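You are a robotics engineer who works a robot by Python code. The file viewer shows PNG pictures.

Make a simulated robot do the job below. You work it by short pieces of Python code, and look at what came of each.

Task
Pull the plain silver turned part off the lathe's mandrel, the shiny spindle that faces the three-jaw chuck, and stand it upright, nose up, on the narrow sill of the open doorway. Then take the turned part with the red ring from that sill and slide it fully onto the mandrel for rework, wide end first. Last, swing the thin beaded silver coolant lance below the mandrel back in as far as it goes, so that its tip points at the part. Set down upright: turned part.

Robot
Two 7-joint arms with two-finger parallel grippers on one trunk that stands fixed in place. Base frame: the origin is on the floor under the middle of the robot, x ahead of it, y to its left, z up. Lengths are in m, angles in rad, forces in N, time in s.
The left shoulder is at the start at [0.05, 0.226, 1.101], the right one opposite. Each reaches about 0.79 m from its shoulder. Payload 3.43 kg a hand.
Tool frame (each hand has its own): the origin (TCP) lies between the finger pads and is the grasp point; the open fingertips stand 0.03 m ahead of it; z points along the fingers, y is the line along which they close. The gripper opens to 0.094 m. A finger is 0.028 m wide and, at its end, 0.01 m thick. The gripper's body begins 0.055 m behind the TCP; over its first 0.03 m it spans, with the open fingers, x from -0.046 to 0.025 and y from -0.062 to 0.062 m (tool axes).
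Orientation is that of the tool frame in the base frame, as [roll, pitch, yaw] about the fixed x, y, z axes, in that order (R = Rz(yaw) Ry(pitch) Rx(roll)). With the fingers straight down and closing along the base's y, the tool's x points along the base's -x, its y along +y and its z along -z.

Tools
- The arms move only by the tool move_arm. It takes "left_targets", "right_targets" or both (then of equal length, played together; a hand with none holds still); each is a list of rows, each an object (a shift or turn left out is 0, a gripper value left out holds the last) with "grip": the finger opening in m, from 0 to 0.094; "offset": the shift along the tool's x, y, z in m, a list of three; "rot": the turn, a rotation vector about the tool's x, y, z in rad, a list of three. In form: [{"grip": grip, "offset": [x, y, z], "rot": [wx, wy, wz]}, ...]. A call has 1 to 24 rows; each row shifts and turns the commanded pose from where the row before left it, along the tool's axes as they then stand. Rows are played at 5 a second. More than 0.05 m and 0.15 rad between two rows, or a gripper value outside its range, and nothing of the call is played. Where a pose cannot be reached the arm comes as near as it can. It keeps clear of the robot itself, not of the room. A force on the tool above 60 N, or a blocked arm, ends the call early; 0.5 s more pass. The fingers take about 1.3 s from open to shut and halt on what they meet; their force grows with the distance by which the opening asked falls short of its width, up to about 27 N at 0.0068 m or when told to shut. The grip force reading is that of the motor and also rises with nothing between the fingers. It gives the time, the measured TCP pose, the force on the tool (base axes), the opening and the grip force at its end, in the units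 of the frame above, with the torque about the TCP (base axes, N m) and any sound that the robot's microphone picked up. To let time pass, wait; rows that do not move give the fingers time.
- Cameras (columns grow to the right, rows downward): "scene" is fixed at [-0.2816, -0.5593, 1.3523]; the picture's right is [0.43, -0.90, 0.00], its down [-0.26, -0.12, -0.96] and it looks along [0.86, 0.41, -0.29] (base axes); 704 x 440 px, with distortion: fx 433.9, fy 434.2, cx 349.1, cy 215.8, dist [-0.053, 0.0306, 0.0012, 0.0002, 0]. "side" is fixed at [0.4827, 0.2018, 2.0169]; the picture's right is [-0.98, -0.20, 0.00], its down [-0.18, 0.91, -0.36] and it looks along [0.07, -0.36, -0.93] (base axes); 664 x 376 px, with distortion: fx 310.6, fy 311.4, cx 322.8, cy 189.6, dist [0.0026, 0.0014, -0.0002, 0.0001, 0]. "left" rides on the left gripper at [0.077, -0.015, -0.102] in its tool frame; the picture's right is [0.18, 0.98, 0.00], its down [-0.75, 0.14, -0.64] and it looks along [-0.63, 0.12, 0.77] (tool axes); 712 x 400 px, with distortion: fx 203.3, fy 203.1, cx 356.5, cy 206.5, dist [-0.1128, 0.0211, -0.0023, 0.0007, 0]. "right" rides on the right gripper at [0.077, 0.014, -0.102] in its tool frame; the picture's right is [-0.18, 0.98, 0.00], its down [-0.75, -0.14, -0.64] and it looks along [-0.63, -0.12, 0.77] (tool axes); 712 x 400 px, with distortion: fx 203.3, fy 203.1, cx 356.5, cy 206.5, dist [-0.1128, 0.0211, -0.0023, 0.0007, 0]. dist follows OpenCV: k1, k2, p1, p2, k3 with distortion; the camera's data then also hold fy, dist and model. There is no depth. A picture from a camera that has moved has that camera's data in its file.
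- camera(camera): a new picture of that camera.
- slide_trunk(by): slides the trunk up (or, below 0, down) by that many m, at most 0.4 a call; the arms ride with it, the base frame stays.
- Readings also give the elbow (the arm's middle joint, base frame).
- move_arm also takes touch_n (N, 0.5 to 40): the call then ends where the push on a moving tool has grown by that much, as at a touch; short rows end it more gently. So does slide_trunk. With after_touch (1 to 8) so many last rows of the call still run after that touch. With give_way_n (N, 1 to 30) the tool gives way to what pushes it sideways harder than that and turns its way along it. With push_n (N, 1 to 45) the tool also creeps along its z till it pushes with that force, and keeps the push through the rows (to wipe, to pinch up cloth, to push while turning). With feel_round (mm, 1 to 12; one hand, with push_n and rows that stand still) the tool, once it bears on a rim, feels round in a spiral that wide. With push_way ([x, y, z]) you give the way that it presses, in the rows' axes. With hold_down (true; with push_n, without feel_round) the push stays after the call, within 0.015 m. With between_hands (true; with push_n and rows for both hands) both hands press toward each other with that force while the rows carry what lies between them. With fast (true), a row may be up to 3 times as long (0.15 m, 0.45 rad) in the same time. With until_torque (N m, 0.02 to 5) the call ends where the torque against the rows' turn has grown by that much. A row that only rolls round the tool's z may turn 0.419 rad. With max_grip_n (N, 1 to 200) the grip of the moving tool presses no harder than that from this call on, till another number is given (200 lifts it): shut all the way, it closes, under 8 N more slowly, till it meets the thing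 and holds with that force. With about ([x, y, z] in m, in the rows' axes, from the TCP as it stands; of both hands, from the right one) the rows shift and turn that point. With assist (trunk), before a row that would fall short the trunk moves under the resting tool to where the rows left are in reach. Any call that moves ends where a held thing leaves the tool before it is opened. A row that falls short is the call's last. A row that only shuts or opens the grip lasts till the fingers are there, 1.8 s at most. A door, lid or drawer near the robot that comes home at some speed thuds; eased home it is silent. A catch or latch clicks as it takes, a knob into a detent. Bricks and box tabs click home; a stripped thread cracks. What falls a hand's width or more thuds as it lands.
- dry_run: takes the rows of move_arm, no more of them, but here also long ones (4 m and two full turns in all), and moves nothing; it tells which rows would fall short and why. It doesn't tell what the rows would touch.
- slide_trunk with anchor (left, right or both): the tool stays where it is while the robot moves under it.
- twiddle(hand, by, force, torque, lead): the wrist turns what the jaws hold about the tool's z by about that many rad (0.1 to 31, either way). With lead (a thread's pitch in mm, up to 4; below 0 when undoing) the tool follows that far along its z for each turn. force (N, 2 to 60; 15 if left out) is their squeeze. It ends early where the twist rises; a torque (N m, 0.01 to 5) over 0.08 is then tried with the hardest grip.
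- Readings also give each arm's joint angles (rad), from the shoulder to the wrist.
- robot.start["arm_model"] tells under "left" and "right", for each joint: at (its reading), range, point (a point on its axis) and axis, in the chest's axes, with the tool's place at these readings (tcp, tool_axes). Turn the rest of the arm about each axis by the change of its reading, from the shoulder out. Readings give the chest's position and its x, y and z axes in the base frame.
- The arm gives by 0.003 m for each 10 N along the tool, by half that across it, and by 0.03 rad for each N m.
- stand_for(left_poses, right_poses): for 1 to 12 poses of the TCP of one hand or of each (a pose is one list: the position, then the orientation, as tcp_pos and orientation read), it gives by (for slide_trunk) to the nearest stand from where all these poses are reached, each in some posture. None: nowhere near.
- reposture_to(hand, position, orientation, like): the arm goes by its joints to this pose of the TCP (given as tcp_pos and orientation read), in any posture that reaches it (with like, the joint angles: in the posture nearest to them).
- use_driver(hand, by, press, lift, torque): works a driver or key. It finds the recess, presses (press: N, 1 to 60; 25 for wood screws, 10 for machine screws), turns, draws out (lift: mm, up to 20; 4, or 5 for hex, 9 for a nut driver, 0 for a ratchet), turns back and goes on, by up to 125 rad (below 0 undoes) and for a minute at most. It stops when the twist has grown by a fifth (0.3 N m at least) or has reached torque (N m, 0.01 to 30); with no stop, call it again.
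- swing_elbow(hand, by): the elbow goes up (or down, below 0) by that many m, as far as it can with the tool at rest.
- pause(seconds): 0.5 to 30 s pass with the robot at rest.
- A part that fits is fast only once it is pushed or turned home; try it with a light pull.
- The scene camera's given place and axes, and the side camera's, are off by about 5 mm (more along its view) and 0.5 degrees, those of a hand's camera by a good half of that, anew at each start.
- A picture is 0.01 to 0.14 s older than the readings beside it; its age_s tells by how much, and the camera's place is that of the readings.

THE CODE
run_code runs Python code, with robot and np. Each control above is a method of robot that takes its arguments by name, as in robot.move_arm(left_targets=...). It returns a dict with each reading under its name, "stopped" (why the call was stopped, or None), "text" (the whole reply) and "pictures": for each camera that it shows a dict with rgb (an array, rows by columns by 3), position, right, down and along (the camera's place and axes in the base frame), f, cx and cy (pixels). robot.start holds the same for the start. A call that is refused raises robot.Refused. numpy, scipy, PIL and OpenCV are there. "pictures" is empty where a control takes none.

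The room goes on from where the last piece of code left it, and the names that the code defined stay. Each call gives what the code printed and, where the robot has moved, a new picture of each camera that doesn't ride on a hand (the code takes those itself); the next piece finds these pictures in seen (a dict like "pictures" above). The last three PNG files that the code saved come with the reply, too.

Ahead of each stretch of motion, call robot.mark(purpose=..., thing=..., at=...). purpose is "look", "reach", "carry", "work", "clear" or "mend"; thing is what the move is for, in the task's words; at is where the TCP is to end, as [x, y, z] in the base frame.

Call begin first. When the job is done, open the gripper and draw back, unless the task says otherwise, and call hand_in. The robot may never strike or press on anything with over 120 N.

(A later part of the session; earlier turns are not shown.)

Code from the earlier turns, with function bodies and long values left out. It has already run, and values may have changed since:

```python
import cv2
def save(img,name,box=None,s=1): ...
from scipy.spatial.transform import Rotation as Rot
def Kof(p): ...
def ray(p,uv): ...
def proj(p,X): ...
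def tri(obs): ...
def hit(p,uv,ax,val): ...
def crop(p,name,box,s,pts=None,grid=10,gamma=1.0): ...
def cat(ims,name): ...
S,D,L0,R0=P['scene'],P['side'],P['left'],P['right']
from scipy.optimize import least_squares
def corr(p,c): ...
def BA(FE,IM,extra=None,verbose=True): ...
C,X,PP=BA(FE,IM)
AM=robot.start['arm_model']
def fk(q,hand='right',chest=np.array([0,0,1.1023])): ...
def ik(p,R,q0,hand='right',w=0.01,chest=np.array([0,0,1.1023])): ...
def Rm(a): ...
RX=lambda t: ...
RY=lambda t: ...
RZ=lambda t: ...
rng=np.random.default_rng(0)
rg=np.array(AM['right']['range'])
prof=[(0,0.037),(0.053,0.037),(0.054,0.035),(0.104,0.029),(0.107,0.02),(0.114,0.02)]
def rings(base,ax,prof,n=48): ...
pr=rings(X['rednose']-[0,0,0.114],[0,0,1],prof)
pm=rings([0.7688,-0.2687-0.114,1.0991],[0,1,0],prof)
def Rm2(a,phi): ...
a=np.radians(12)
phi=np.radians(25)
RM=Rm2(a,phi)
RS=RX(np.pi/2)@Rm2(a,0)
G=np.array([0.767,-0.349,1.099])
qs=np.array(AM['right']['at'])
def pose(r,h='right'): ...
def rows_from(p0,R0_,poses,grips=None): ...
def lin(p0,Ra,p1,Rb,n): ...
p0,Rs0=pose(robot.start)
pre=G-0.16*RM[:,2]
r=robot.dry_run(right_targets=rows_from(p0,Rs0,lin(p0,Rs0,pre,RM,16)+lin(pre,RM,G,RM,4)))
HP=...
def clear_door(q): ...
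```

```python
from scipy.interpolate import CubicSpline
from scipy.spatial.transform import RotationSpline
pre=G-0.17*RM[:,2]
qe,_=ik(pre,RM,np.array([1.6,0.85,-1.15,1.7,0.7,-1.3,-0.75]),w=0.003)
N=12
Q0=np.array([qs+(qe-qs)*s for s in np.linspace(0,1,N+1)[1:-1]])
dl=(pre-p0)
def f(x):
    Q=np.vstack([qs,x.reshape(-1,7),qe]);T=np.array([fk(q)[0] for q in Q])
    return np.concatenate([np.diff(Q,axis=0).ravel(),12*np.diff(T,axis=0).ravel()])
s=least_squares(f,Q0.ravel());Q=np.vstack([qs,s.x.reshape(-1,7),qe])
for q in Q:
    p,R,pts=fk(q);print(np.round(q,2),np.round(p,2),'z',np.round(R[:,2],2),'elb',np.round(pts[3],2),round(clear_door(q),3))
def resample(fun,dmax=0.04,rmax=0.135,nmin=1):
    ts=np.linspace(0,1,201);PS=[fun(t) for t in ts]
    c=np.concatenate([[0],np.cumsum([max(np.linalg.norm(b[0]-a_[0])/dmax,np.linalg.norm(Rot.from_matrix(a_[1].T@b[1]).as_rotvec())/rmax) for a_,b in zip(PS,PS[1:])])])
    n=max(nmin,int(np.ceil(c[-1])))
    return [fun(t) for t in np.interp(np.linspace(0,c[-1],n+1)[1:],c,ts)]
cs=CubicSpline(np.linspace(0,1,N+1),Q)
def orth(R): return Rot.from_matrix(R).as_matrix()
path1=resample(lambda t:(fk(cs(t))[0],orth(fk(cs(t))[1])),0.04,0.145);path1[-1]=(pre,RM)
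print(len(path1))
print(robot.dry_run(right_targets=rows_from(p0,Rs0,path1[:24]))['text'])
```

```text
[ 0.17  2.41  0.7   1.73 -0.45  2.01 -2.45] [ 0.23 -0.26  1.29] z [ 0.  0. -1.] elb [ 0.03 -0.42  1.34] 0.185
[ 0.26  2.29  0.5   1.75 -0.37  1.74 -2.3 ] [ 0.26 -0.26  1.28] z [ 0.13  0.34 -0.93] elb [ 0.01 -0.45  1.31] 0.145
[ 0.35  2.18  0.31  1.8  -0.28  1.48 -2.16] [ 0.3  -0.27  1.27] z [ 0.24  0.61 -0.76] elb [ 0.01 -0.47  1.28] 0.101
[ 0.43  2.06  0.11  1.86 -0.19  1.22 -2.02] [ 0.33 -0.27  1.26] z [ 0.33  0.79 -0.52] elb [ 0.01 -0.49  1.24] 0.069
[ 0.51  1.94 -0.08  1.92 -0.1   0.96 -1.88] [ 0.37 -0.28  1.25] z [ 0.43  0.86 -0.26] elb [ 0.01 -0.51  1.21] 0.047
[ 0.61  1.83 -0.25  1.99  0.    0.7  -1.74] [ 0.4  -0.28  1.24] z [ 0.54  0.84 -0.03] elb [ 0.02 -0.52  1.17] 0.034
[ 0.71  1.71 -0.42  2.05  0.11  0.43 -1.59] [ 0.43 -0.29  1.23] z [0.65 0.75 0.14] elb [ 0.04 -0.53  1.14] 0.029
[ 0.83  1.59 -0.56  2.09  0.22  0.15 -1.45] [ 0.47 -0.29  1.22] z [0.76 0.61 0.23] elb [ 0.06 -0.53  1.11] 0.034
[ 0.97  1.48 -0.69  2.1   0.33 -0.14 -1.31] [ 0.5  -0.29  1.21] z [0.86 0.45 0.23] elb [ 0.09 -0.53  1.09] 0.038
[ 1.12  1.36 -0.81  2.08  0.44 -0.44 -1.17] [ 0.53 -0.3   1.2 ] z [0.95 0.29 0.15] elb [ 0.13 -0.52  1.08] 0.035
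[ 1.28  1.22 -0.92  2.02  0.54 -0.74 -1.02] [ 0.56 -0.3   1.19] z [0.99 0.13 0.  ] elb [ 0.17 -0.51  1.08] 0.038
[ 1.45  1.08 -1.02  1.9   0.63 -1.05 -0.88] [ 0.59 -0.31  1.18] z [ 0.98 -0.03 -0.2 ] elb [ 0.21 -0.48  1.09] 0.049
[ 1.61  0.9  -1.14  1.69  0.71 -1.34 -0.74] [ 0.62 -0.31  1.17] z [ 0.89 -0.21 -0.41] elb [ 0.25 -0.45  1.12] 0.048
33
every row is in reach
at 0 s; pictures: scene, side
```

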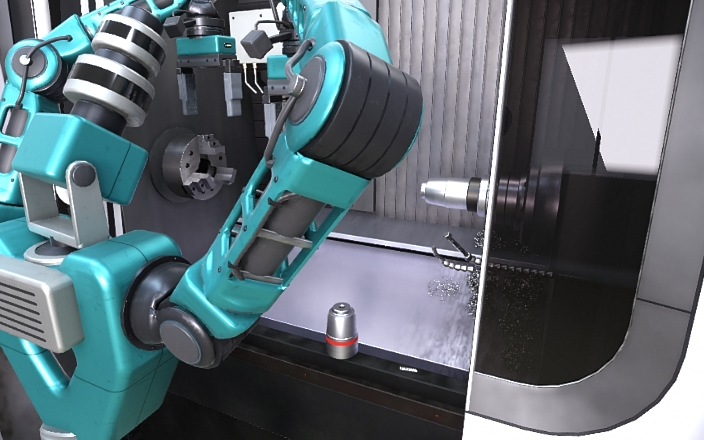

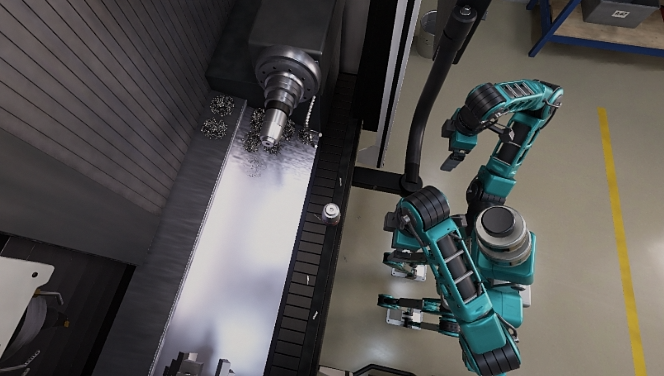

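```python
cands={}
for wr in (1.5,3,6):
    def f(x):
        Q=np.vstack([qs,x.reshape(-1,7),qe]);F_=[fk(q) for q in Q];T=np.array([a_[0] for a_ in F_])
        Rr=Rot.from_matrix(np.array([a_[1] for a_ in F_]));dR=(Rr[:-1].inv()*Rr[1:]).as_rotvec()
        return np.concatenate([np.diff(Q,axis=0).ravel(),15*np.diff(T,axis=0).ravel(),wr*dR.ravel()])
    s=least_squares(f,Q[1:-1].ravel(),max_nfev=15);Qn=np.vstack([qs,s.x.reshape(-1,7),qe])
    cs=CubicSpline(np.linspace(0,1,N+1),Qn)
    fun=lambda t,cs=cs:(fk(cs(t))[0],orth(fk(cs(t))[1]))
    pa=resample(fun,0.04,0.145);pa[-1]=(pre,RM);cands[wr]=(Qn,pa,fun)
    print(wr,len(pa),'clr',min(map(clear_door,Qn)))
    for q in Qn[::2]:
        p,R,pts=fk(q);print('  ',np.round(q,2),np.round(p,2),'z',np.round(R[:,2],2),'elb',np.round(pts[3],2))
    pb=resample(fun,0.1,0.21,nmin=18);pb[-1]=(pre,RM)
    chain=pb+[(G,RM),(G+[0,0.13,0],RM),(np.array([0.513,-0.03,0.9]),RS),(np.array([0.513,-0.03,0.79]),RS),(np.array([0.42,-0.1,0.81]),RS),(np.array([0.52,-0.161,0.79]),RS)]
    print(len(chain),robot.dry_run(right_targets=rows_from(p0,Rs0,chain[:24]))['text'])
```

```text
1.5 32 clr 0.022751749772403462
   [ 0.17  2.41  0.7   1.73 -0.45  2.01 -2.45] [ 0.23 -0.26  1.29] z [ 0.  0. -1.] elb [ 0.03 -0.42  1.34]
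   [ 0.23  2.23  0.34  1.73 -0.2   1.62 -2.12] [ 0.29 -0.27  1.26] z [ 0.05  0.6  -0.79] elb [ 0.03 -0.46  1.29]
   [ 0.38  2.   -0.01  1.85 -0.01  1.14 -1.83] [ 0.36 -0.28  1.24] z [ 0.29  0.89 -0.34] elb [ 0.02 -0.5   1.23]
   [ 0.62  1.78 -0.36  2.01  0.14  0.58 -1.58] [ 0.42 -0.29  1.22] z [0.59 0.8  0.06] elb [ 0.03 -0.52  1.16]
   [ 0.91  1.54 -0.67  2.12  0.3  -0.08 -1.35] [ 0.49 -0.3   1.21] z [0.86 0.48 0.2 ] elb [ 0.08 -0.53  1.1 ]
   [ 1.27  1.24 -0.92  2.06  0.49 -0.77 -1.08] [ 0.56 -0.31  1.19] z [0.99 0.1  0.  ] elb [ 0.16 -0.51  1.08]
   [ 1.61  0.9  -1.14  1.69  0.71 -1.34 -0.74] [ 0.62 -0.31  1.17] z [ 0.89 -0.21 -0.41] elb [ 0.25 -0.45  1.12]
28 every row is in reach
3 32 clr 0.00916619145016584
   [ 0.17  2.41  0.7   1.73 -0.45  2.01 -2.45] [ 0.23 -0.26  1.29] z [ 0.  0. -1.] elb [ 0.03 -0.42  1.34]
   [ 0.15  2.27  0.38  1.69 -0.18  1.73 -2.11] [ 0.29 -0.27  1.26] z [-0.07  0.56 -0.83] elb [ 0.04 -0.45  1.3 ]
   [ 0.24  2.05  0.07  1.79  0.04  1.32 -1.81] [ 0.34 -0.28  1.23] z [ 0.14  0.9  -0.41] elb [ 0.04 -0.49  1.25]
   [ 0.49  1.83 -0.28  1.96  0.18  0.75 -1.53] [ 0.41 -0.29  1.21] z [ 0.49  0.87 -0.  ] elb [ 0.03 -0.52  1.18]
   [ 0.83  1.6  -0.63  2.12  0.33  0.04 -1.32] [ 0.48 -0.3   1.19] z [0.83 0.53 0.17] elb [ 0.06 -0.53  1.11]
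   [ 1.24  1.27 -0.91  2.07  0.5  -0.75 -1.08] [ 0.55 -0.31  1.18] z [ 0.99  0.11 -0.01] elb [ 0.15 -0.51  1.08]
   [ 1.61  0.9  -1.14  1.69  0.71 -1.34 -0.74] [ 0.62 -0.31  1.17] z [ 0.89 -0.21 -0.41] elb [ 0.25 -0.45  1.12]
28 every row is in reach
6 32 clr -0.0005950139459376461
   [ 0.17  2.41  0.7   1.73 -0.45  2.01 -2.45] [ 0.23 -0.26  1.29] z [ 0.  0. -1.] elb [ 0.03 -0.42  1.34]
   [ 0.11  2.3   0.39  1.68 -0.17  1.79 -2.1 ] [ 0.28 -0.27  1.25] z [-0.14  0.52 -0.84] elb [ 0.05 -0.45  1.31]
   [ 0.16  2.11  0.1   1.75  0.06  1.43 -1.79] [ 0.34 -0.27  1.23] z [ 0.02  0.88 -0.47] elb [ 0.04 -0.49  1.26]
   [ 0.38  1.9  -0.24  1.93  0.22  0.9  -1.51] [ 0.4  -0.28  1.2 ] z [ 0.4   0.91 -0.08] elb [ 0.03 -0.51  1.2 ]
   [ 0.72  1.69 -0.59  2.12  0.38  0.17 -1.3 ] [ 0.46 -0.3   1.18] z [0.79 0.6  0.11] elb [ 0.05 -0.53  1.13]
   [ 1.2   1.31 -0.89  2.1   0.55 -0.71 -1.09] [ 0.54 -0.31  1.17] z [ 0.99  0.15 -0.04] elb [ 0.14 -0.52  1.08]
   [ 1.61  0.9  -1.14  1.69  0.71 -1.34 -0.74] [ 0.62 -0.31  1.17] z [ 0.89 -0.21 -0.41] elb [ 0.25 -0.45  1.12]
28 every row is in reach
at 0 s; pictures: scene, side
```

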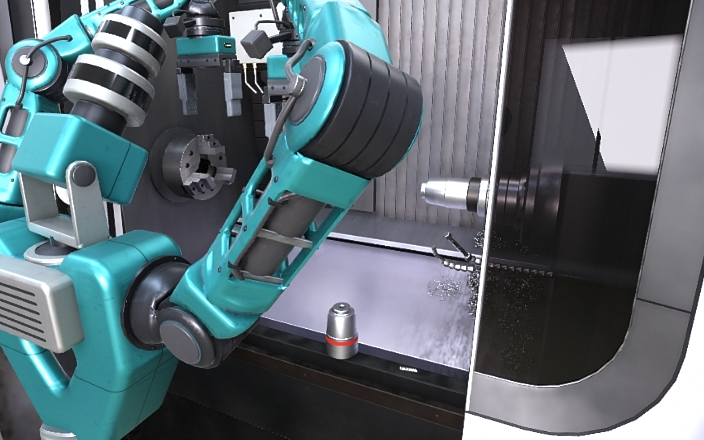

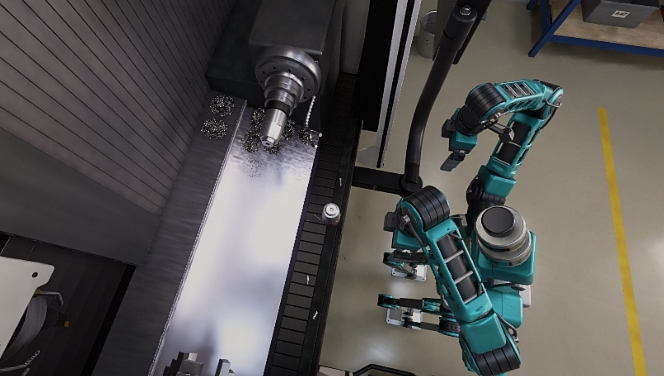

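```python
fun0=cands[1.5][2]
fun1=lambda t:(fun0(t)[0]+np.array([0,0.035,0])*np.sin(np.pi*t),fun0(t)[1])
path1=resample(fun1,0.04,0.145);path1[-1]=(pre,RM)
pb=resample(fun1,0.1,0.27);pb[-1]=(pre,RM)
chain=pb+[(G,RM),(G+[0,0.13,0],RM),(np.array([0.513,-0.03,0.9]),RS),(np.array([0.513,-0.03,0.79]),RS),(np.array([0.42,-0.1,0.81]),RS),(np.array([0.52,-0.161,0.79]),RS)]
print(len(chain),robot.dry_run(right_targets=rows_from(p0,Rs0,chain[:24]))['text'])
print(len(path1),[np.round(p,2).tolist() for p,R in path1[::4]])
rr=rows_from(p0,Rs0,path1);print(max(np.linalg.norm(x['rot']) for x in rr))
```

```text
23 right hand would fall short: row 18, 19, 20, 21, 22, 23 (row 18: joint 1, 2 at its end (1 is at the shoulder); short by 0.02 m and 0.0 rad; another posture of the arm reaches the last pose; with assist the robot looks for a place from which the rows are in reach)
32 [[0.24, -0.26, 1.28], [0.28, -0.25, 1.27], [0.33, -0.25, 1.25], [0.37, -0.25, 1.24], [0.43, -0.25, 1.22], [0.48, -0.26, 1.21], [0.53, -0.28, 1.19], [0.58, -0.3, 1.18]]
0.143567239627121
at 0 s; pictures: scene, side
```

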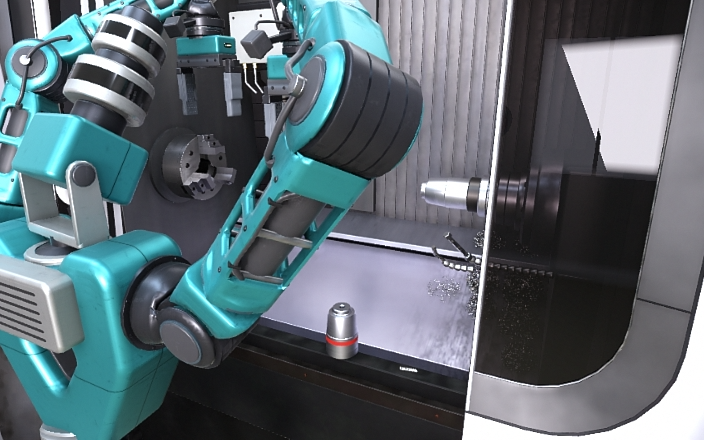

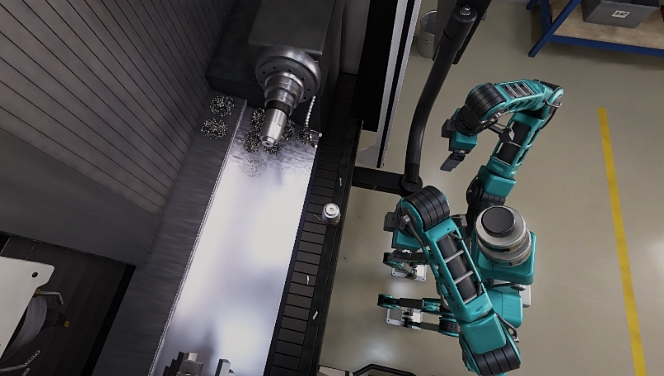

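```python
def doorx(z): return np.interp(z,[0.67,0.8,1.02,1.22,1.47],[0.36,0.38,0.41,0.425,0.425])
def bodypts(q,chest=np.array([0,0,1.1023])):
    p,R,pts=fk(q,chest=chest)
    return [(p+R@np.array(c),r) for c,r in HP]+[(pts[3]+(pts[5]-pts[3])*s,0.06) for s in np.linspace(0,1,6)]
def clear_door(q):
    return min(np.hypot(max(doorx(c[2])-c[0],0),max(c[1]+0.475,0))-r for c,r in bodypts(q))
def g(qf,info=False):
    Qs=[qs+(qf-qs)*s for s in np.linspace(0,1,13)];F_=[fk(q) for q in Qs];T=np.array([x[0] for x in F_])
    ln=np.linalg.norm(np.diff(T,axis=0),axis=1).sum();rest=np.linalg.norm(pre-T[-1]);ang=np.linalg.norm(Rot.from_matrix(F_[-1][1].T@RM).as_rotvec())
    cl=np.array([clear_door(q) for q in Qs])
    if info: return ln,rest,ang,cl.min(),T
    return np.concatenate([[3*(ln+rest-0.35),0.5*ang,3*max(qf[1]-1.05,0),3*max(1.35-qf[0],0),3*max(qf[3]-2.25,0),10*max(T[-1][1]+0.22,0),10*max(1.17-T[-1][2],0)],40*np.maximum(0.06-cl,0)])
s=least_squares(g,np.array([1.45,1.05,-1.05,2.15,0.6,-1.0,-0.8]),max_nfev=40)
qf=s.x;ln,rest,ang,cl,T=g(qf,True);print(np.round(qf,2),ln,rest,ang,cl);print(np.round(T,2));pf,Rf,pts=fk(qf);print(pf,Rf,pts[3])
```

```text
[ 1.33  1.1  -1.01  2.29 -0.04 -1.14 -0.36] 0.37453780112845975 0.14641692807207596 0.7592813913643419 0.058969675101160246
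[[ 0.23 -0.26  1.29]
 [ 0.26 -0.26  1.28]
 [ 0.29 -0.26  1.28]
 [ 0.32 -0.26  1.29]
 [ 0.35 -0.27  1.31]
 [ 0.37 -0.28  1.32]
 [ 0.4  -0.29  1.33]
 [ 0.42 -0.3   1.33]
 [ 0.45 -0.31  1.32]
 [ 0.47 -0.31  1.31]
 [ 0.49 -0.29  1.29]
 [ 0.5  -0.27  1.26]
 [ 0.5  -0.24  1.23]]
[ 0.5049 -0.2422  1.2319] [[-0.0603  0.2941  0.9539]
 [-0.9907 -0.1345 -0.0212]
 [ 0.122  -0.9463  0.2995]] [ 0.2023 -0.488   1.0764]
at 0 s; pictures: none, as the robot has not moved
```

```python
LOG=[]
def show(r,h='right'):
    global last
    last=r;LOG.append(r)
    print('stopped',r['stopped'],'t',r['clock'],'p',r[h+'_tcp_pos'],'o',r[h+'_orientation'],'F',r[h+'_wrist_force'],'T',r[h+'_ft_torque'],'w',r[h+'_width'],'gf',r[h+'_grasp_force'])
    print('  q',r[h+'_joint angles'],'elbow',r[h+'_elbow'],'chest',r['chest position'])
    for l in r['text'].splitlines():
        if not l.startswith(('left_','right_','clock','chest','trunk')): print('  >',l)
def pic(c): return robot.camera(camera=c)['pictures'][c]
robot.mark(purpose='reach',thing='plain silver turned part',at=G.tolist())
Rf=orth(Rf)
r=robot.reposture_to(hand='right',position=pf.tolist(),orientation=Rot.from_matrix(Rf).as_euler('xyz').tolist(),like=qf.tolist());show(r)
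R1=pic('right');crop(R1,'a.png',(0,0,712,400),2,grid=50,gamma=0.7)
```

```text
Traceback (most recent call last):
  File "code14", line 13, in <module>
    r=robot.reposture_to(hand='right',position=pf.tolist(),orientation=Rot.from_matrix(Rf).as_euler('xyz').tolist(),like=qf.tolist());show(r)
Refused: it found no way there; nothing moved
at 0 s; pictures: scene, side
```

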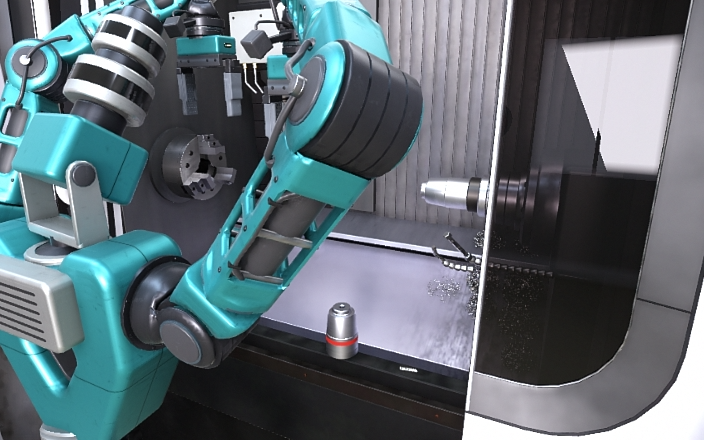

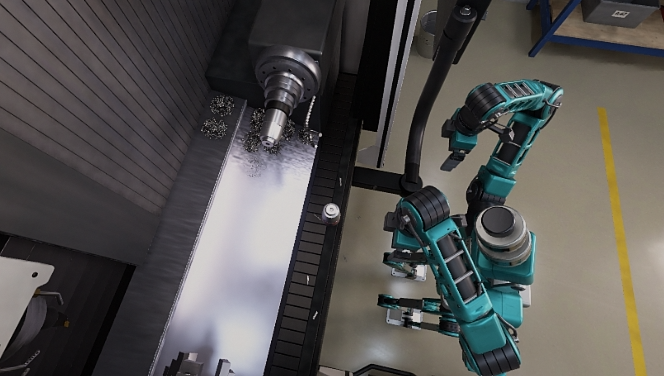

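```python
VAR=[]
for j4max,j2max in [(2.15,1.05),(2.0,1.15),(2.1,1.3),(1.9,1.3)]:
    def g2(qf):
        ln,rest,ang,cl,T=g(qf,True)
        return np.array([3*(ln+rest-0.35),0.4*ang,10*max(qf[1]-j2max,0),3*max(1.0-qf[0],0),10*max(qf[3]-j4max,0),10*max(T[-1][1]+0.2,0),10*max(1.12-T[-1][2],0),60*max(0.055-cl,0)])
    s=least_squares(g2,np.array([1.2,j2max,-1.0,j4max,0,-1.0,-0.4]),max_nfev=25)
    q=s.x;ln,rest,ang,cl,T=g(q,True);p,R,pts=fk(q);VAR.append(q)
    print(np.round(q,2),'len %.2f rest %.2f ang %.2f clr %.3f'%(ln,rest,ang,cl),np.round(p,3),np.round(R[:,2],2),'zmin',T[:,2].min().round(3),pts[3].round(2))
    print(robot.stand_for(right_poses=[list(p)+list(Rot.from_matrix(R).as_euler('xyz'))])['text'])
print(robot.stand_for(right_poses=[list(pf)+list(Rot.from_matrix(Rf).as_euler('xyz'))])['text'])
```

```text
[ 1.07  1.05 -0.67  2.16 -0.02 -0.72 -0.79] len 0.36 rest 0.15 ang 1.01 clr 0.054 [ 0.523 -0.243  1.259] [0.9  0.19 0.4 ] zmin 1.259 [ 0.2  -0.48  1.04]
by: 0.0
[ 2.41  1.17 -3.79  2.02  1.19  2.48 -1.31] len 0.37 rest 0.41 ang 1.82 clr 0.047 [ 0.241 -0.426  1.049] [0.4  0.25 0.88] zmin 1.047 [ 0.13 -0.51  1.17]
by: 0.0
[ 2.52  1.3  -2.05  2.11  1.42 -0.33 -2.38] len 0.47 rest 0.19 ang 1.69 clr 0.053 [ 0.477 -0.211  1.254] [ 0.81  0.59 -0.03] zmin 1.254 [ 0.11 -0.51  1.18]
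by: 0.0
[ 1.57  1.3  -0.9   1.92 -0.11  0.16 -0.63] len 0.28 rest 0.29 ang 1.66 clr 0.053 [ 0.442 -0.254  1.391] [0.55 0.65 0.53] zmin 1.288 [ 0.15 -0.51  1.11]
by: 0.0
by: 0.0
at 0 s; pictures: scene, side
```

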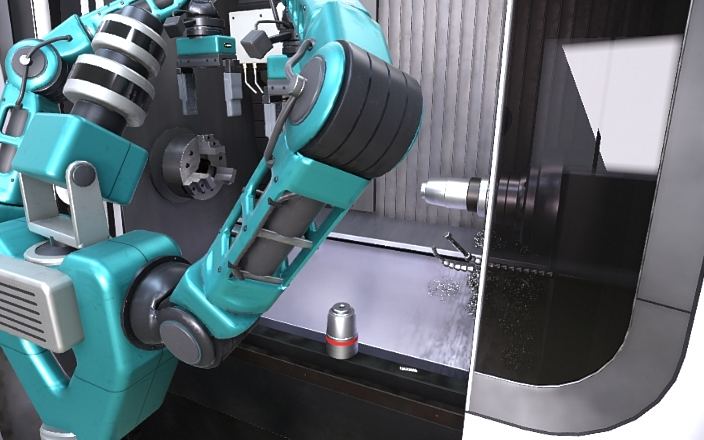

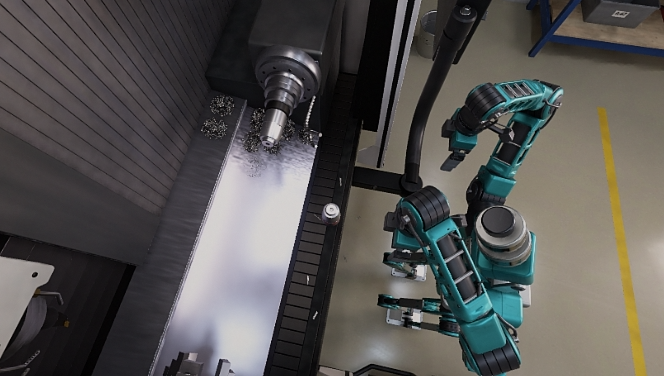

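```python
qf=VAR[0];pf,Rf,_=fk(qf);Rf=orth(Rf)
try:
    r=robot.reposture_to(hand='right',position=pf.tolist(),orientation=Rot.from_matrix(Rf).as_euler('xyz').tolist(),like=qf.tolist());show(r)
    R1=pic('right');crop(R1,'a.png',(0,0,712,400),2,grid=50,gamma=0.7)
except robot.Refused as e: print('refused',e)
```

```text
refused it found no way there; nothing moved
at 0 s; pictures: scene, side
```

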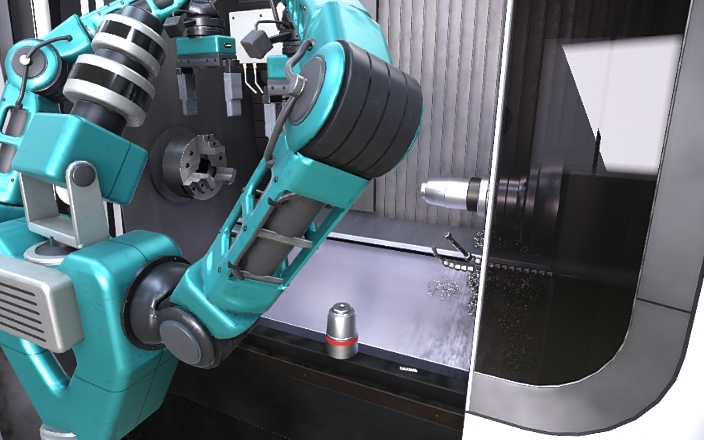

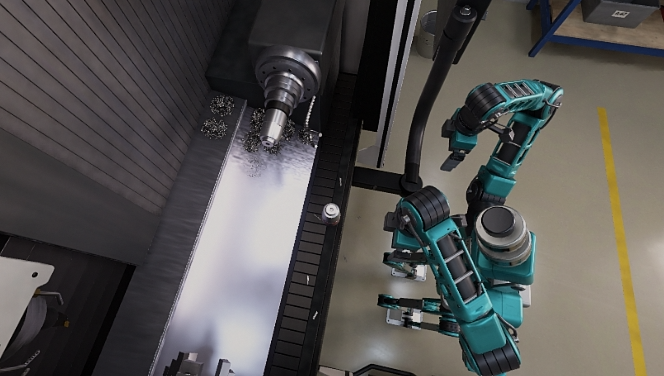

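```python
def jac(q):
    m=AM['right'];R=np.eye(3);t=np.zeros(3);ax=[];pt=[]
    for i in range(7):
        p=np.array(m['point'][i]);a_=np.array(m['axis'][i]);a_=a_/np.linalg.norm(a_)
        pt.append(R@p+t);ax.append(R@a_)
        Ri=cv2.Rodrigues(a_*(q[i]-m['at'][i]))[0];t=R@(p-Ri@p)+t;R=R@Ri
    P_=R@np.array(m['tcp'])+t;ax=np.array(ax);pt=np.array(pt)
    return P_+[0,0,1.1023],R@np.array(m['tool_axes']).T,np.vstack([np.cross(ax,P_-pt).T,ax.T])
def simq(q,poses,sub=3):
    q=q.copy();out=[];pc,Rc,_=jac(q)
    for p1,R1_ in poses:
        for p,R in lin(pc,orth(Rc),p1,R1_,sub):
            for _ in range(4):
                a_,B,J=jac(q);e=np.concatenate([p-a_,cv2.Rodrigues(R@B.T)[0].ravel()])
                q=np.clip(q+J.T@np.linalg.solve(J@J.T+1e-4*np.eye(6),e),rg[:,0],rg[:,1])
        pc,Rc=p1,R1_;out.append(q.copy())
    return np.array(out)
print(np.round(simq(qs,path1)[3::4],2))
tail=[(G,RM),(G+[0,0.13,0],RM),(np.array([0.513,-0.03,0.79]),RS),(np.array([0.52,-0.161,0.79]),RS)]
FUN={}
vias={'a':[1.33,1.1,-1.01,2.29,-0.04,-1.14,-0.36],'b':VAR[0],'c':[0.7,1.2,-0.6,2.2,0.1,-0.5,-1.2],'d':[0.5,1.0,-0.4,2.2,0.1,-0.5,-1.2],'e':[0.6,1.2,-0.8,2.25,0.3,0.1,-1.3],'f':[1.6,1.3,-1.2,2.2,0.6,-0.5,-1.2]}
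for k,v in vias.items():
    cs=CubicSpline([0,0.7,1],np.array([qs,v,qe]),bc_type='natural')
    fun=lambda t,cs=cs:(lambda o:(o[0],orth(o[1])))(jac(cs(t)));FUN[k]=fun
    pb=resample(fun,0.1,0.28);pb[-1]=(pre,RM)
    print(k,len(pb),np.round(fun(0.7)[0],2),np.round(simq(qs,pb)[-1],2),round(min(clear_door(cs(t)) for t in np.linspace(0,1,15)),3),robot.dry_run(right_targets=rows_from(p0,Rs0,(pb+tail)[:24]))['text'][:150])
```

```text
[[ 0.16  2.27  0.54  1.73 -0.29  1.74 -2.16]
 [ 0.2   2.08  0.37  1.81 -0.19  1.4  -1.89]
 [ 0.3   1.87  0.16  1.94 -0.15  1.   -1.63]
 [ 0.46  1.73 -0.13  2.07 -0.07  0.54 -1.44]
 [-0.34  1.61  0.59  2.16  0.36  0.05 -1.56]
 [-1.15  1.74  1.35  2.16  0.08 -0.44 -0.83]
 [-1.11  1.95  1.36  2.01  0.48 -0.83 -0.67]
 [-1.09  2.21  1.4   1.69  0.88 -1.14 -0.54]]
a 19 [ 0.51 -0.24  1.23] [ 1.29  0.73 -0.66  1.69  0.5  -1.5  -0.98] 0.067 every row is in reach
b 18 [ 0.52 -0.24  1.26] [-0.42  2.57 -0.18  1.87  2.86  0.29 -1.45] 0.067 every row is in reach
c 17 [ 0.52 -0.24  1.12] [ 1.31  0.75 -0.69  1.69  0.52 -1.49 -0.95] 0.067 every row is in reach
d 17 [ 0.52 -0.23  1.11] [ 1.18  0.58 -0.44  1.69  0.36 -1.57 -1.13] 0.067 right hand would fall short: row 20 (row 20: the arm would meet the robot's body; short by 0.031 m and 0.105 rad; another posture of the arm reaches t
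e 17 [ 0.43 -0.13  1.04] [ 1.56  0.89 -1.07  1.69  0.69 -1.36 -0.77] 0.067 every row is in reach
f 18 [ 0.5  -0.21  1.23] [ 2.22  0.91 -1.98  1.69  0.94 -1.05 -0.46] 0.067 every row is in reach
at 0 s; pictures: scene, side
```

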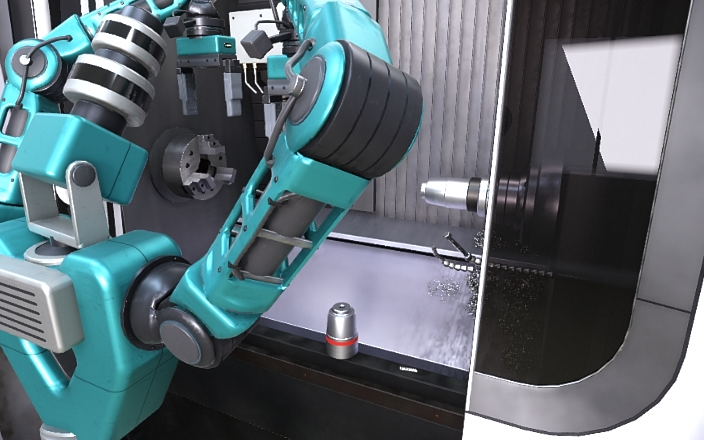

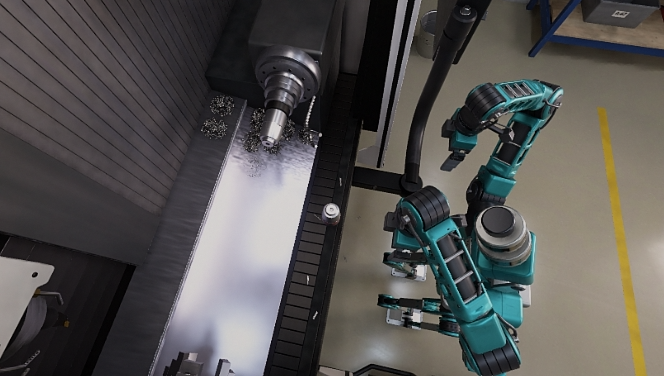

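```python
for k,v in {'g':[1.2,1.2,-0.95,2.24,0.2,-0.7,-0.9],'h':[1.25,1.2,-1.0,2.24,0.3,-0.8,-0.9]}.items():
    cs=CubicSpline([0,0.7,1],np.array([qs,v,qe]),bc_type='natural')
    FUN[k]=lambda t,cs=cs:(lambda o:(o[0],orth(o[1])))(jac(cs(t)))
for k in 'fgh':
    pa=resample(FUN[k],0.04,0.145);pa[-1]=(pre,RM);Qx=simq(qs,pa)
    pb=resample(FUN[k],0.1,0.28);pb[-1]=(pre,RM)
    print(k,len(pa),'maxstep',np.abs(np.diff(Qx,axis=0)).max().round(2),'clr',round(min(map(clear_door,Qx)),3),robot.dry_run(right_targets=rows_from(p0,Rs0,(pb+tail)[:24]))['text'][:150])
    for (p,R),q in list(zip(pa,Qx))[2::4]: print('  ',np.round(p,2),np.round(R[:,2],2),np.round(q,2))
```

```text
f 34 maxstep 1.49 clr 0.067 every row is in reach
   [ 0.24 -0.26  1.27] [ 0.1   0.35 -0.93] [ 0.28  2.2   0.58  1.84 -0.38  1.77 -2.21]
   [ 0.26 -0.25  1.26] [ 0.22  0.73 -0.65] [ 0.46  1.89  0.42  1.97 -0.36  1.45 -1.88]
   [ 0.28 -0.24  1.28] [ 0.31  0.92 -0.24] [ 0.62  1.45  0.35  2.09 -0.56  1.18 -1.38]
   [ 0.32 -0.23  1.29] [0.4  0.91 0.14] [ 0.43  1.25  0.45  2.19 -0.71  0.82 -0.98]
   [ 0.37 -0.23  1.29] [0.54 0.77 0.33] [ 0.3   1.35  0.32  2.26 -0.71  0.33 -0.63]
   [ 0.44 -0.21  1.26] [0.74 0.61 0.28] [ 2.31  1.46 -1.93  2.27 -0.05 -0.14 -0.78]
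   [ 0.52 -0.22  1.22] [0.93 0.37 0.04] [ 2.38  1.22 -2.08  2.15  0.4  -0.5  -0.71]
   [ 0.59 -0.27  1.19] [ 0.98  0.02 -0.21] [ 2.35  1.01 -2.1   1.9   0.73 -0.8  -0.54]
g 33 maxstep 0.22 clr 0.067 every row is in reach
   [ 0.26 -0.26  1.26] [ 0.12  0.31 -0.94] [ 0.23  2.23  0.56  1.84 -0.44  1.72 -2.2 ]
   [ 0.3  -0.25  1.23] [ 0.28  0.65 -0.71] [ 0.33  1.97  0.38  1.99 -0.45  1.33 -1.87]
   [ 0.34 -0.23  1.22] [ 0.4   0.84 -0.37] [ 0.51  1.7   0.13  2.12 -0.54  0.97 -1.5 ]
   [ 0.38 -0.22  1.22] [ 0.52  0.85 -0.02] [ 0.82  1.69 -0.39  2.22 -0.32  0.5  -1.4 ]
   [ 0.42 -0.21  1.22] [0.65 0.73 0.22] [ 0.81  1.55 -0.5   2.3  -0.11  0.08 -1.27]
   [ 0.46 -0.21  1.21] [0.81 0.52 0.27] [ 0.98  1.35 -0.71  2.32  0.08 -0.34 -1.11]
   [ 0.53 -0.23  1.18] [0.97 0.24 0.09] [ 1.07  1.1  -0.77  2.2   0.29 -0.81 -1.01]
   [ 0.6  -0.28  1.16] [ 0.97 -0.09 -0.23] [ 1.25  0.88 -0.78  1.89  0.48 -1.25 -0.93]
h 33 maxstep 0.31 clr 0.062 every row is in reach
   [ 0.26 -0.26  1.26] [ 0.12  0.32 -0.94] [ 0.23  2.23  0.57  1.84 -0.42  1.72 -2.21]
   [ 0.3  -0.24  1.24] [ 0.28  0.66 -0.69] [ 0.33  1.98  0.4   1.97 -0.42  1.33 -1.89]
   [ 0.34 -0.23  1.24] [ 0.42  0.84 -0.34] [ 0.5   1.72  0.17  2.09 -0.51  0.97 -1.52]
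   [ 0.38 -0.22  1.24] [ 0.54  0.84 -0.  ] [ 0.39  1.36  0.27  2.2  -0.89  0.7  -0.91]
   [ 0.42 -0.22  1.23] [0.68 0.7  0.22] [ 0.18  1.49  0.21  2.28 -0.97  0.15 -0.44]
   [ 0.46 -0.22  1.21] [0.83 0.5  0.24] [-0.19  1.89  0.29  2.32 -0.69 -0.47 -0.09]
   [ 0.52 -0.23  1.17] [0.97 0.25 0.05] [-0.42  2.2   0.42  2.24 -0.16 -0.74  0.13]
   [ 0.59 -0.28  1.16] [ 0.96 -0.08 -0.25] [-0.44  2.51  0.38  1.92  0.58 -0.65  0.19]
at 0 s; pictures: scene, side
```

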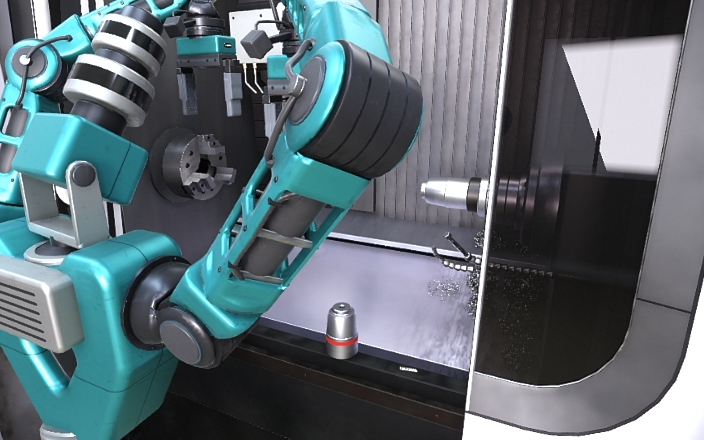

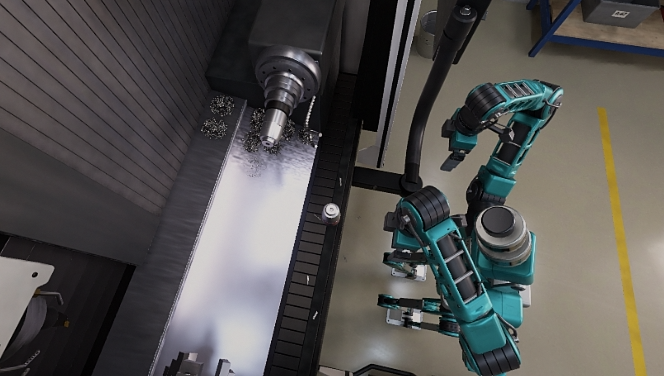

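```python
path1=resample(FUN['g'],0.04,0.145);path1[-1]=(pre,RM)
cmd=[p0,Rs0]
def go(poses,grips=None,**kw):
    global cmd
    r=robot.move_arm(right_targets=rows_from(cmd[0],cmd[1],poses,grips),**kw)
    show(r)
    cmd=[np.array(poses[-1][0]),poses[-1][1]] if r['stopped'] is None else list(pose(r))
    p,R=pose(r);print('  err',p-poses[-1][0],Rot.from_matrix(R@poses[-1][1].T).as_rotvec())
    return r
robot.mark(purpose='reach',thing='plain silver turned part',at=G.tolist())
r=go(path1[:24])
R1=pic('right');crop(R1,'a.png',(0,0,712,400),2,grid=50,gamma=0.7)
print(robot.dry_run(right_targets=rows_from(*cmd,path1[24:]+tail))['text'])
```

```text
stopped None t 5.3 p [0.48, -0.2079, 1.1971] o [-1.192, -0.855, -1.376] F [-0.3, -0.4, 0.3] T [0.02, 0.01, -0.02] w 0.094 gf 0.1
  q [1.051, 1.302, -0.806, 2.302, 0.094, -0.457, -1.035] elbow [0.139, -0.5164, 1.0667] chest [-0.0004, -0.0004, 1.1026]
  > right joints allow a turn about the tool's z of: [5.934, -2.793]
  err [ 0.0017  0.0013 -0.0015] [-0.0013  0.0027 -0.0049]
every row is in reach
at 5 s; pictures: scene, side, a.png
```

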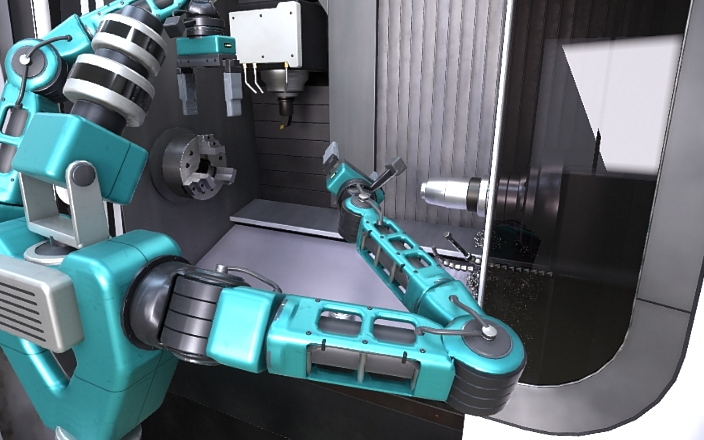

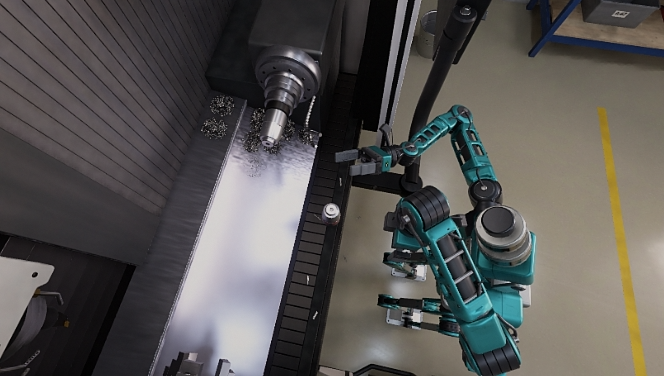

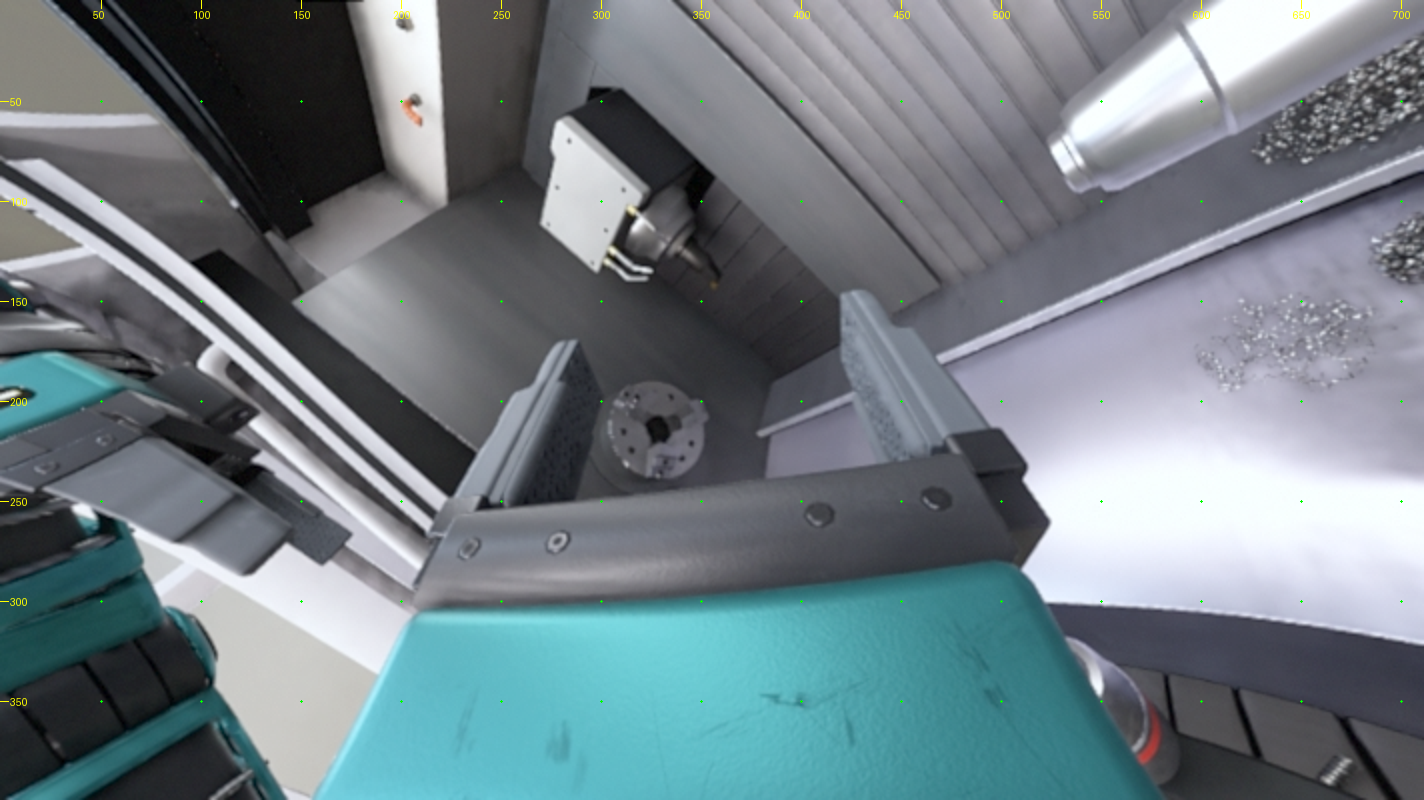

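```python
def camrel(pc,r):
    p,R=pose(r);return R.T@(pc['position']-p),R.T@pc['along'],R.T@pc['right']
print(camrel(R0,robot.start),camrel(R1,r))
r=go(path1[24:])
R2=pic('right');r2=r;print(camrel(R2,r))
crop(R2,'a.png',(0,0,712,400),2,grid=50,gamma=0.8)
prof=[(0,0.0375),(0.052,0.0375),(0.106,0.029),(0.117,0.019)]
pm=rings([0.7688,-0.2687-0.117,1.0991],[0,1,0],prof)
crop(corr(R2,C['right']),'b.png',(280,0,480,180),6,pm)
```

```text
(array([ 0.0781,  0.0149, -0.0996]), array([-0.6309, -0.118 ,  0.7668]), array([-0.1846,  0.9828, -0.0006])) (array([ 0.0769,  0.0166, -0.1024]), array([-0.6323, -0.118 ,  0.7656]), array([-0.1846,  0.9827, -0.001 ]))
stopped None t 7.6 p [0.6162, -0.3149, 1.1677] o [-2.0, -0.09, -1.76] F [1.2, -0.2, 0.2] T [0.0, -0.01, 0.02] w 0.094 gf 0.1
  q [1.407, 0.817, -0.848, 1.689, 0.599, -1.431, -0.874] elbow [0.2662, -0.4386, 1.0789] chest [-0.0003, -0.0004, 1.1023]
  > right joints allow a turn about the tool's z of: [5.061, -2.443]
  err [-0.0001 -0.0012 -0.0016] [-0.0017  0.0016  0.001 ]
(array([ 0.0771,  0.015 , -0.101 ]), array([-0.6313, -0.119 ,  0.7664]), array([-0.1832,  0.983 ,  0.0018]))
at 8 s; pictures: scene, side, a.png, b.png
```

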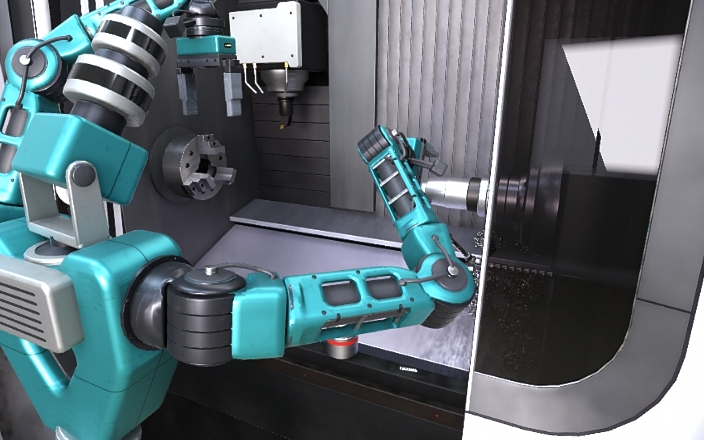

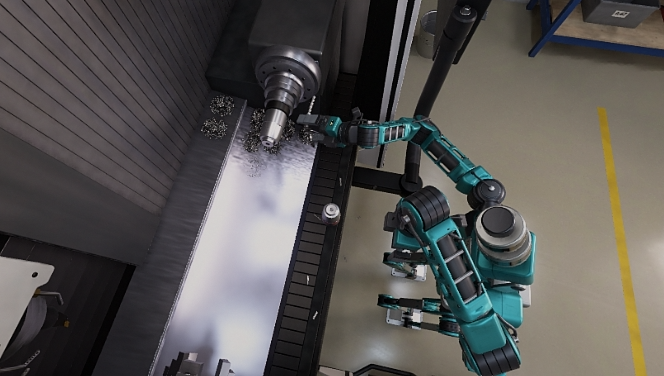

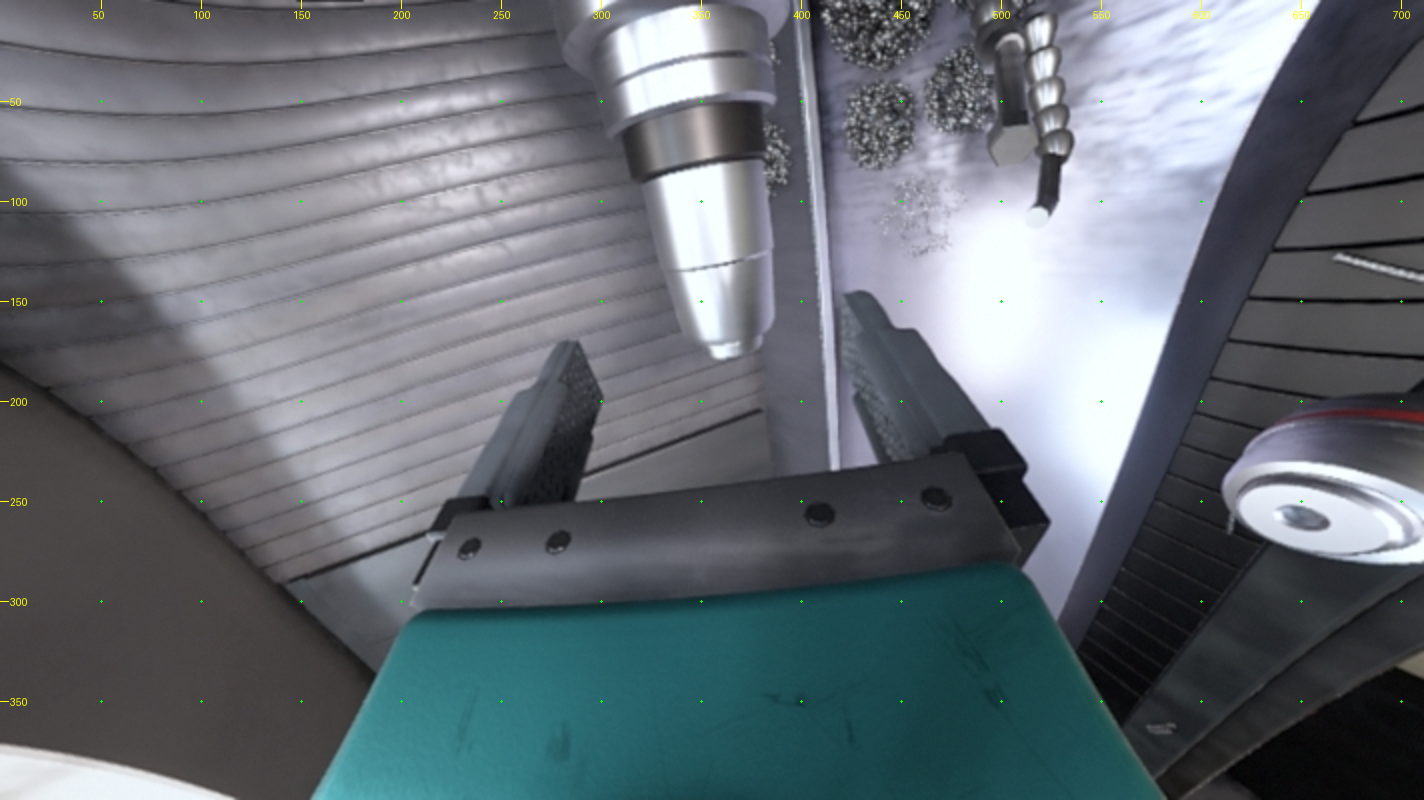

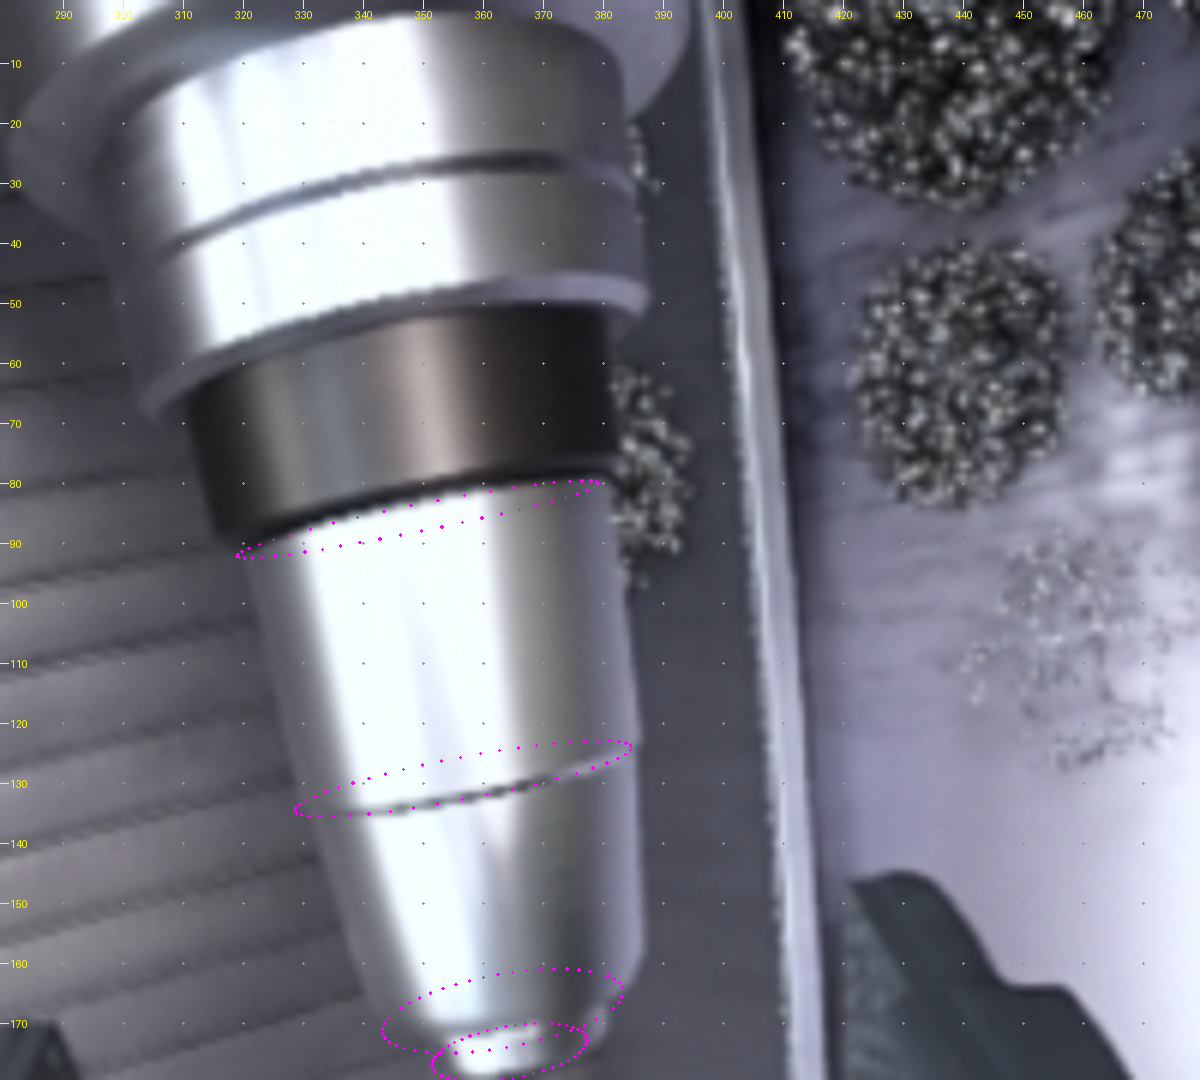

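```python
cat([crop(R2,None,(475,0,550,125),8,gamma=0.8),crop(R2,None,(555,235,680,380),7,gamma=0.7)],'a.png')
crop(corr(R1,C['right']),'b.png',(510,0,712,110),7,pm)
```

```text
at 8 s; pictures: a.png, b.png
```

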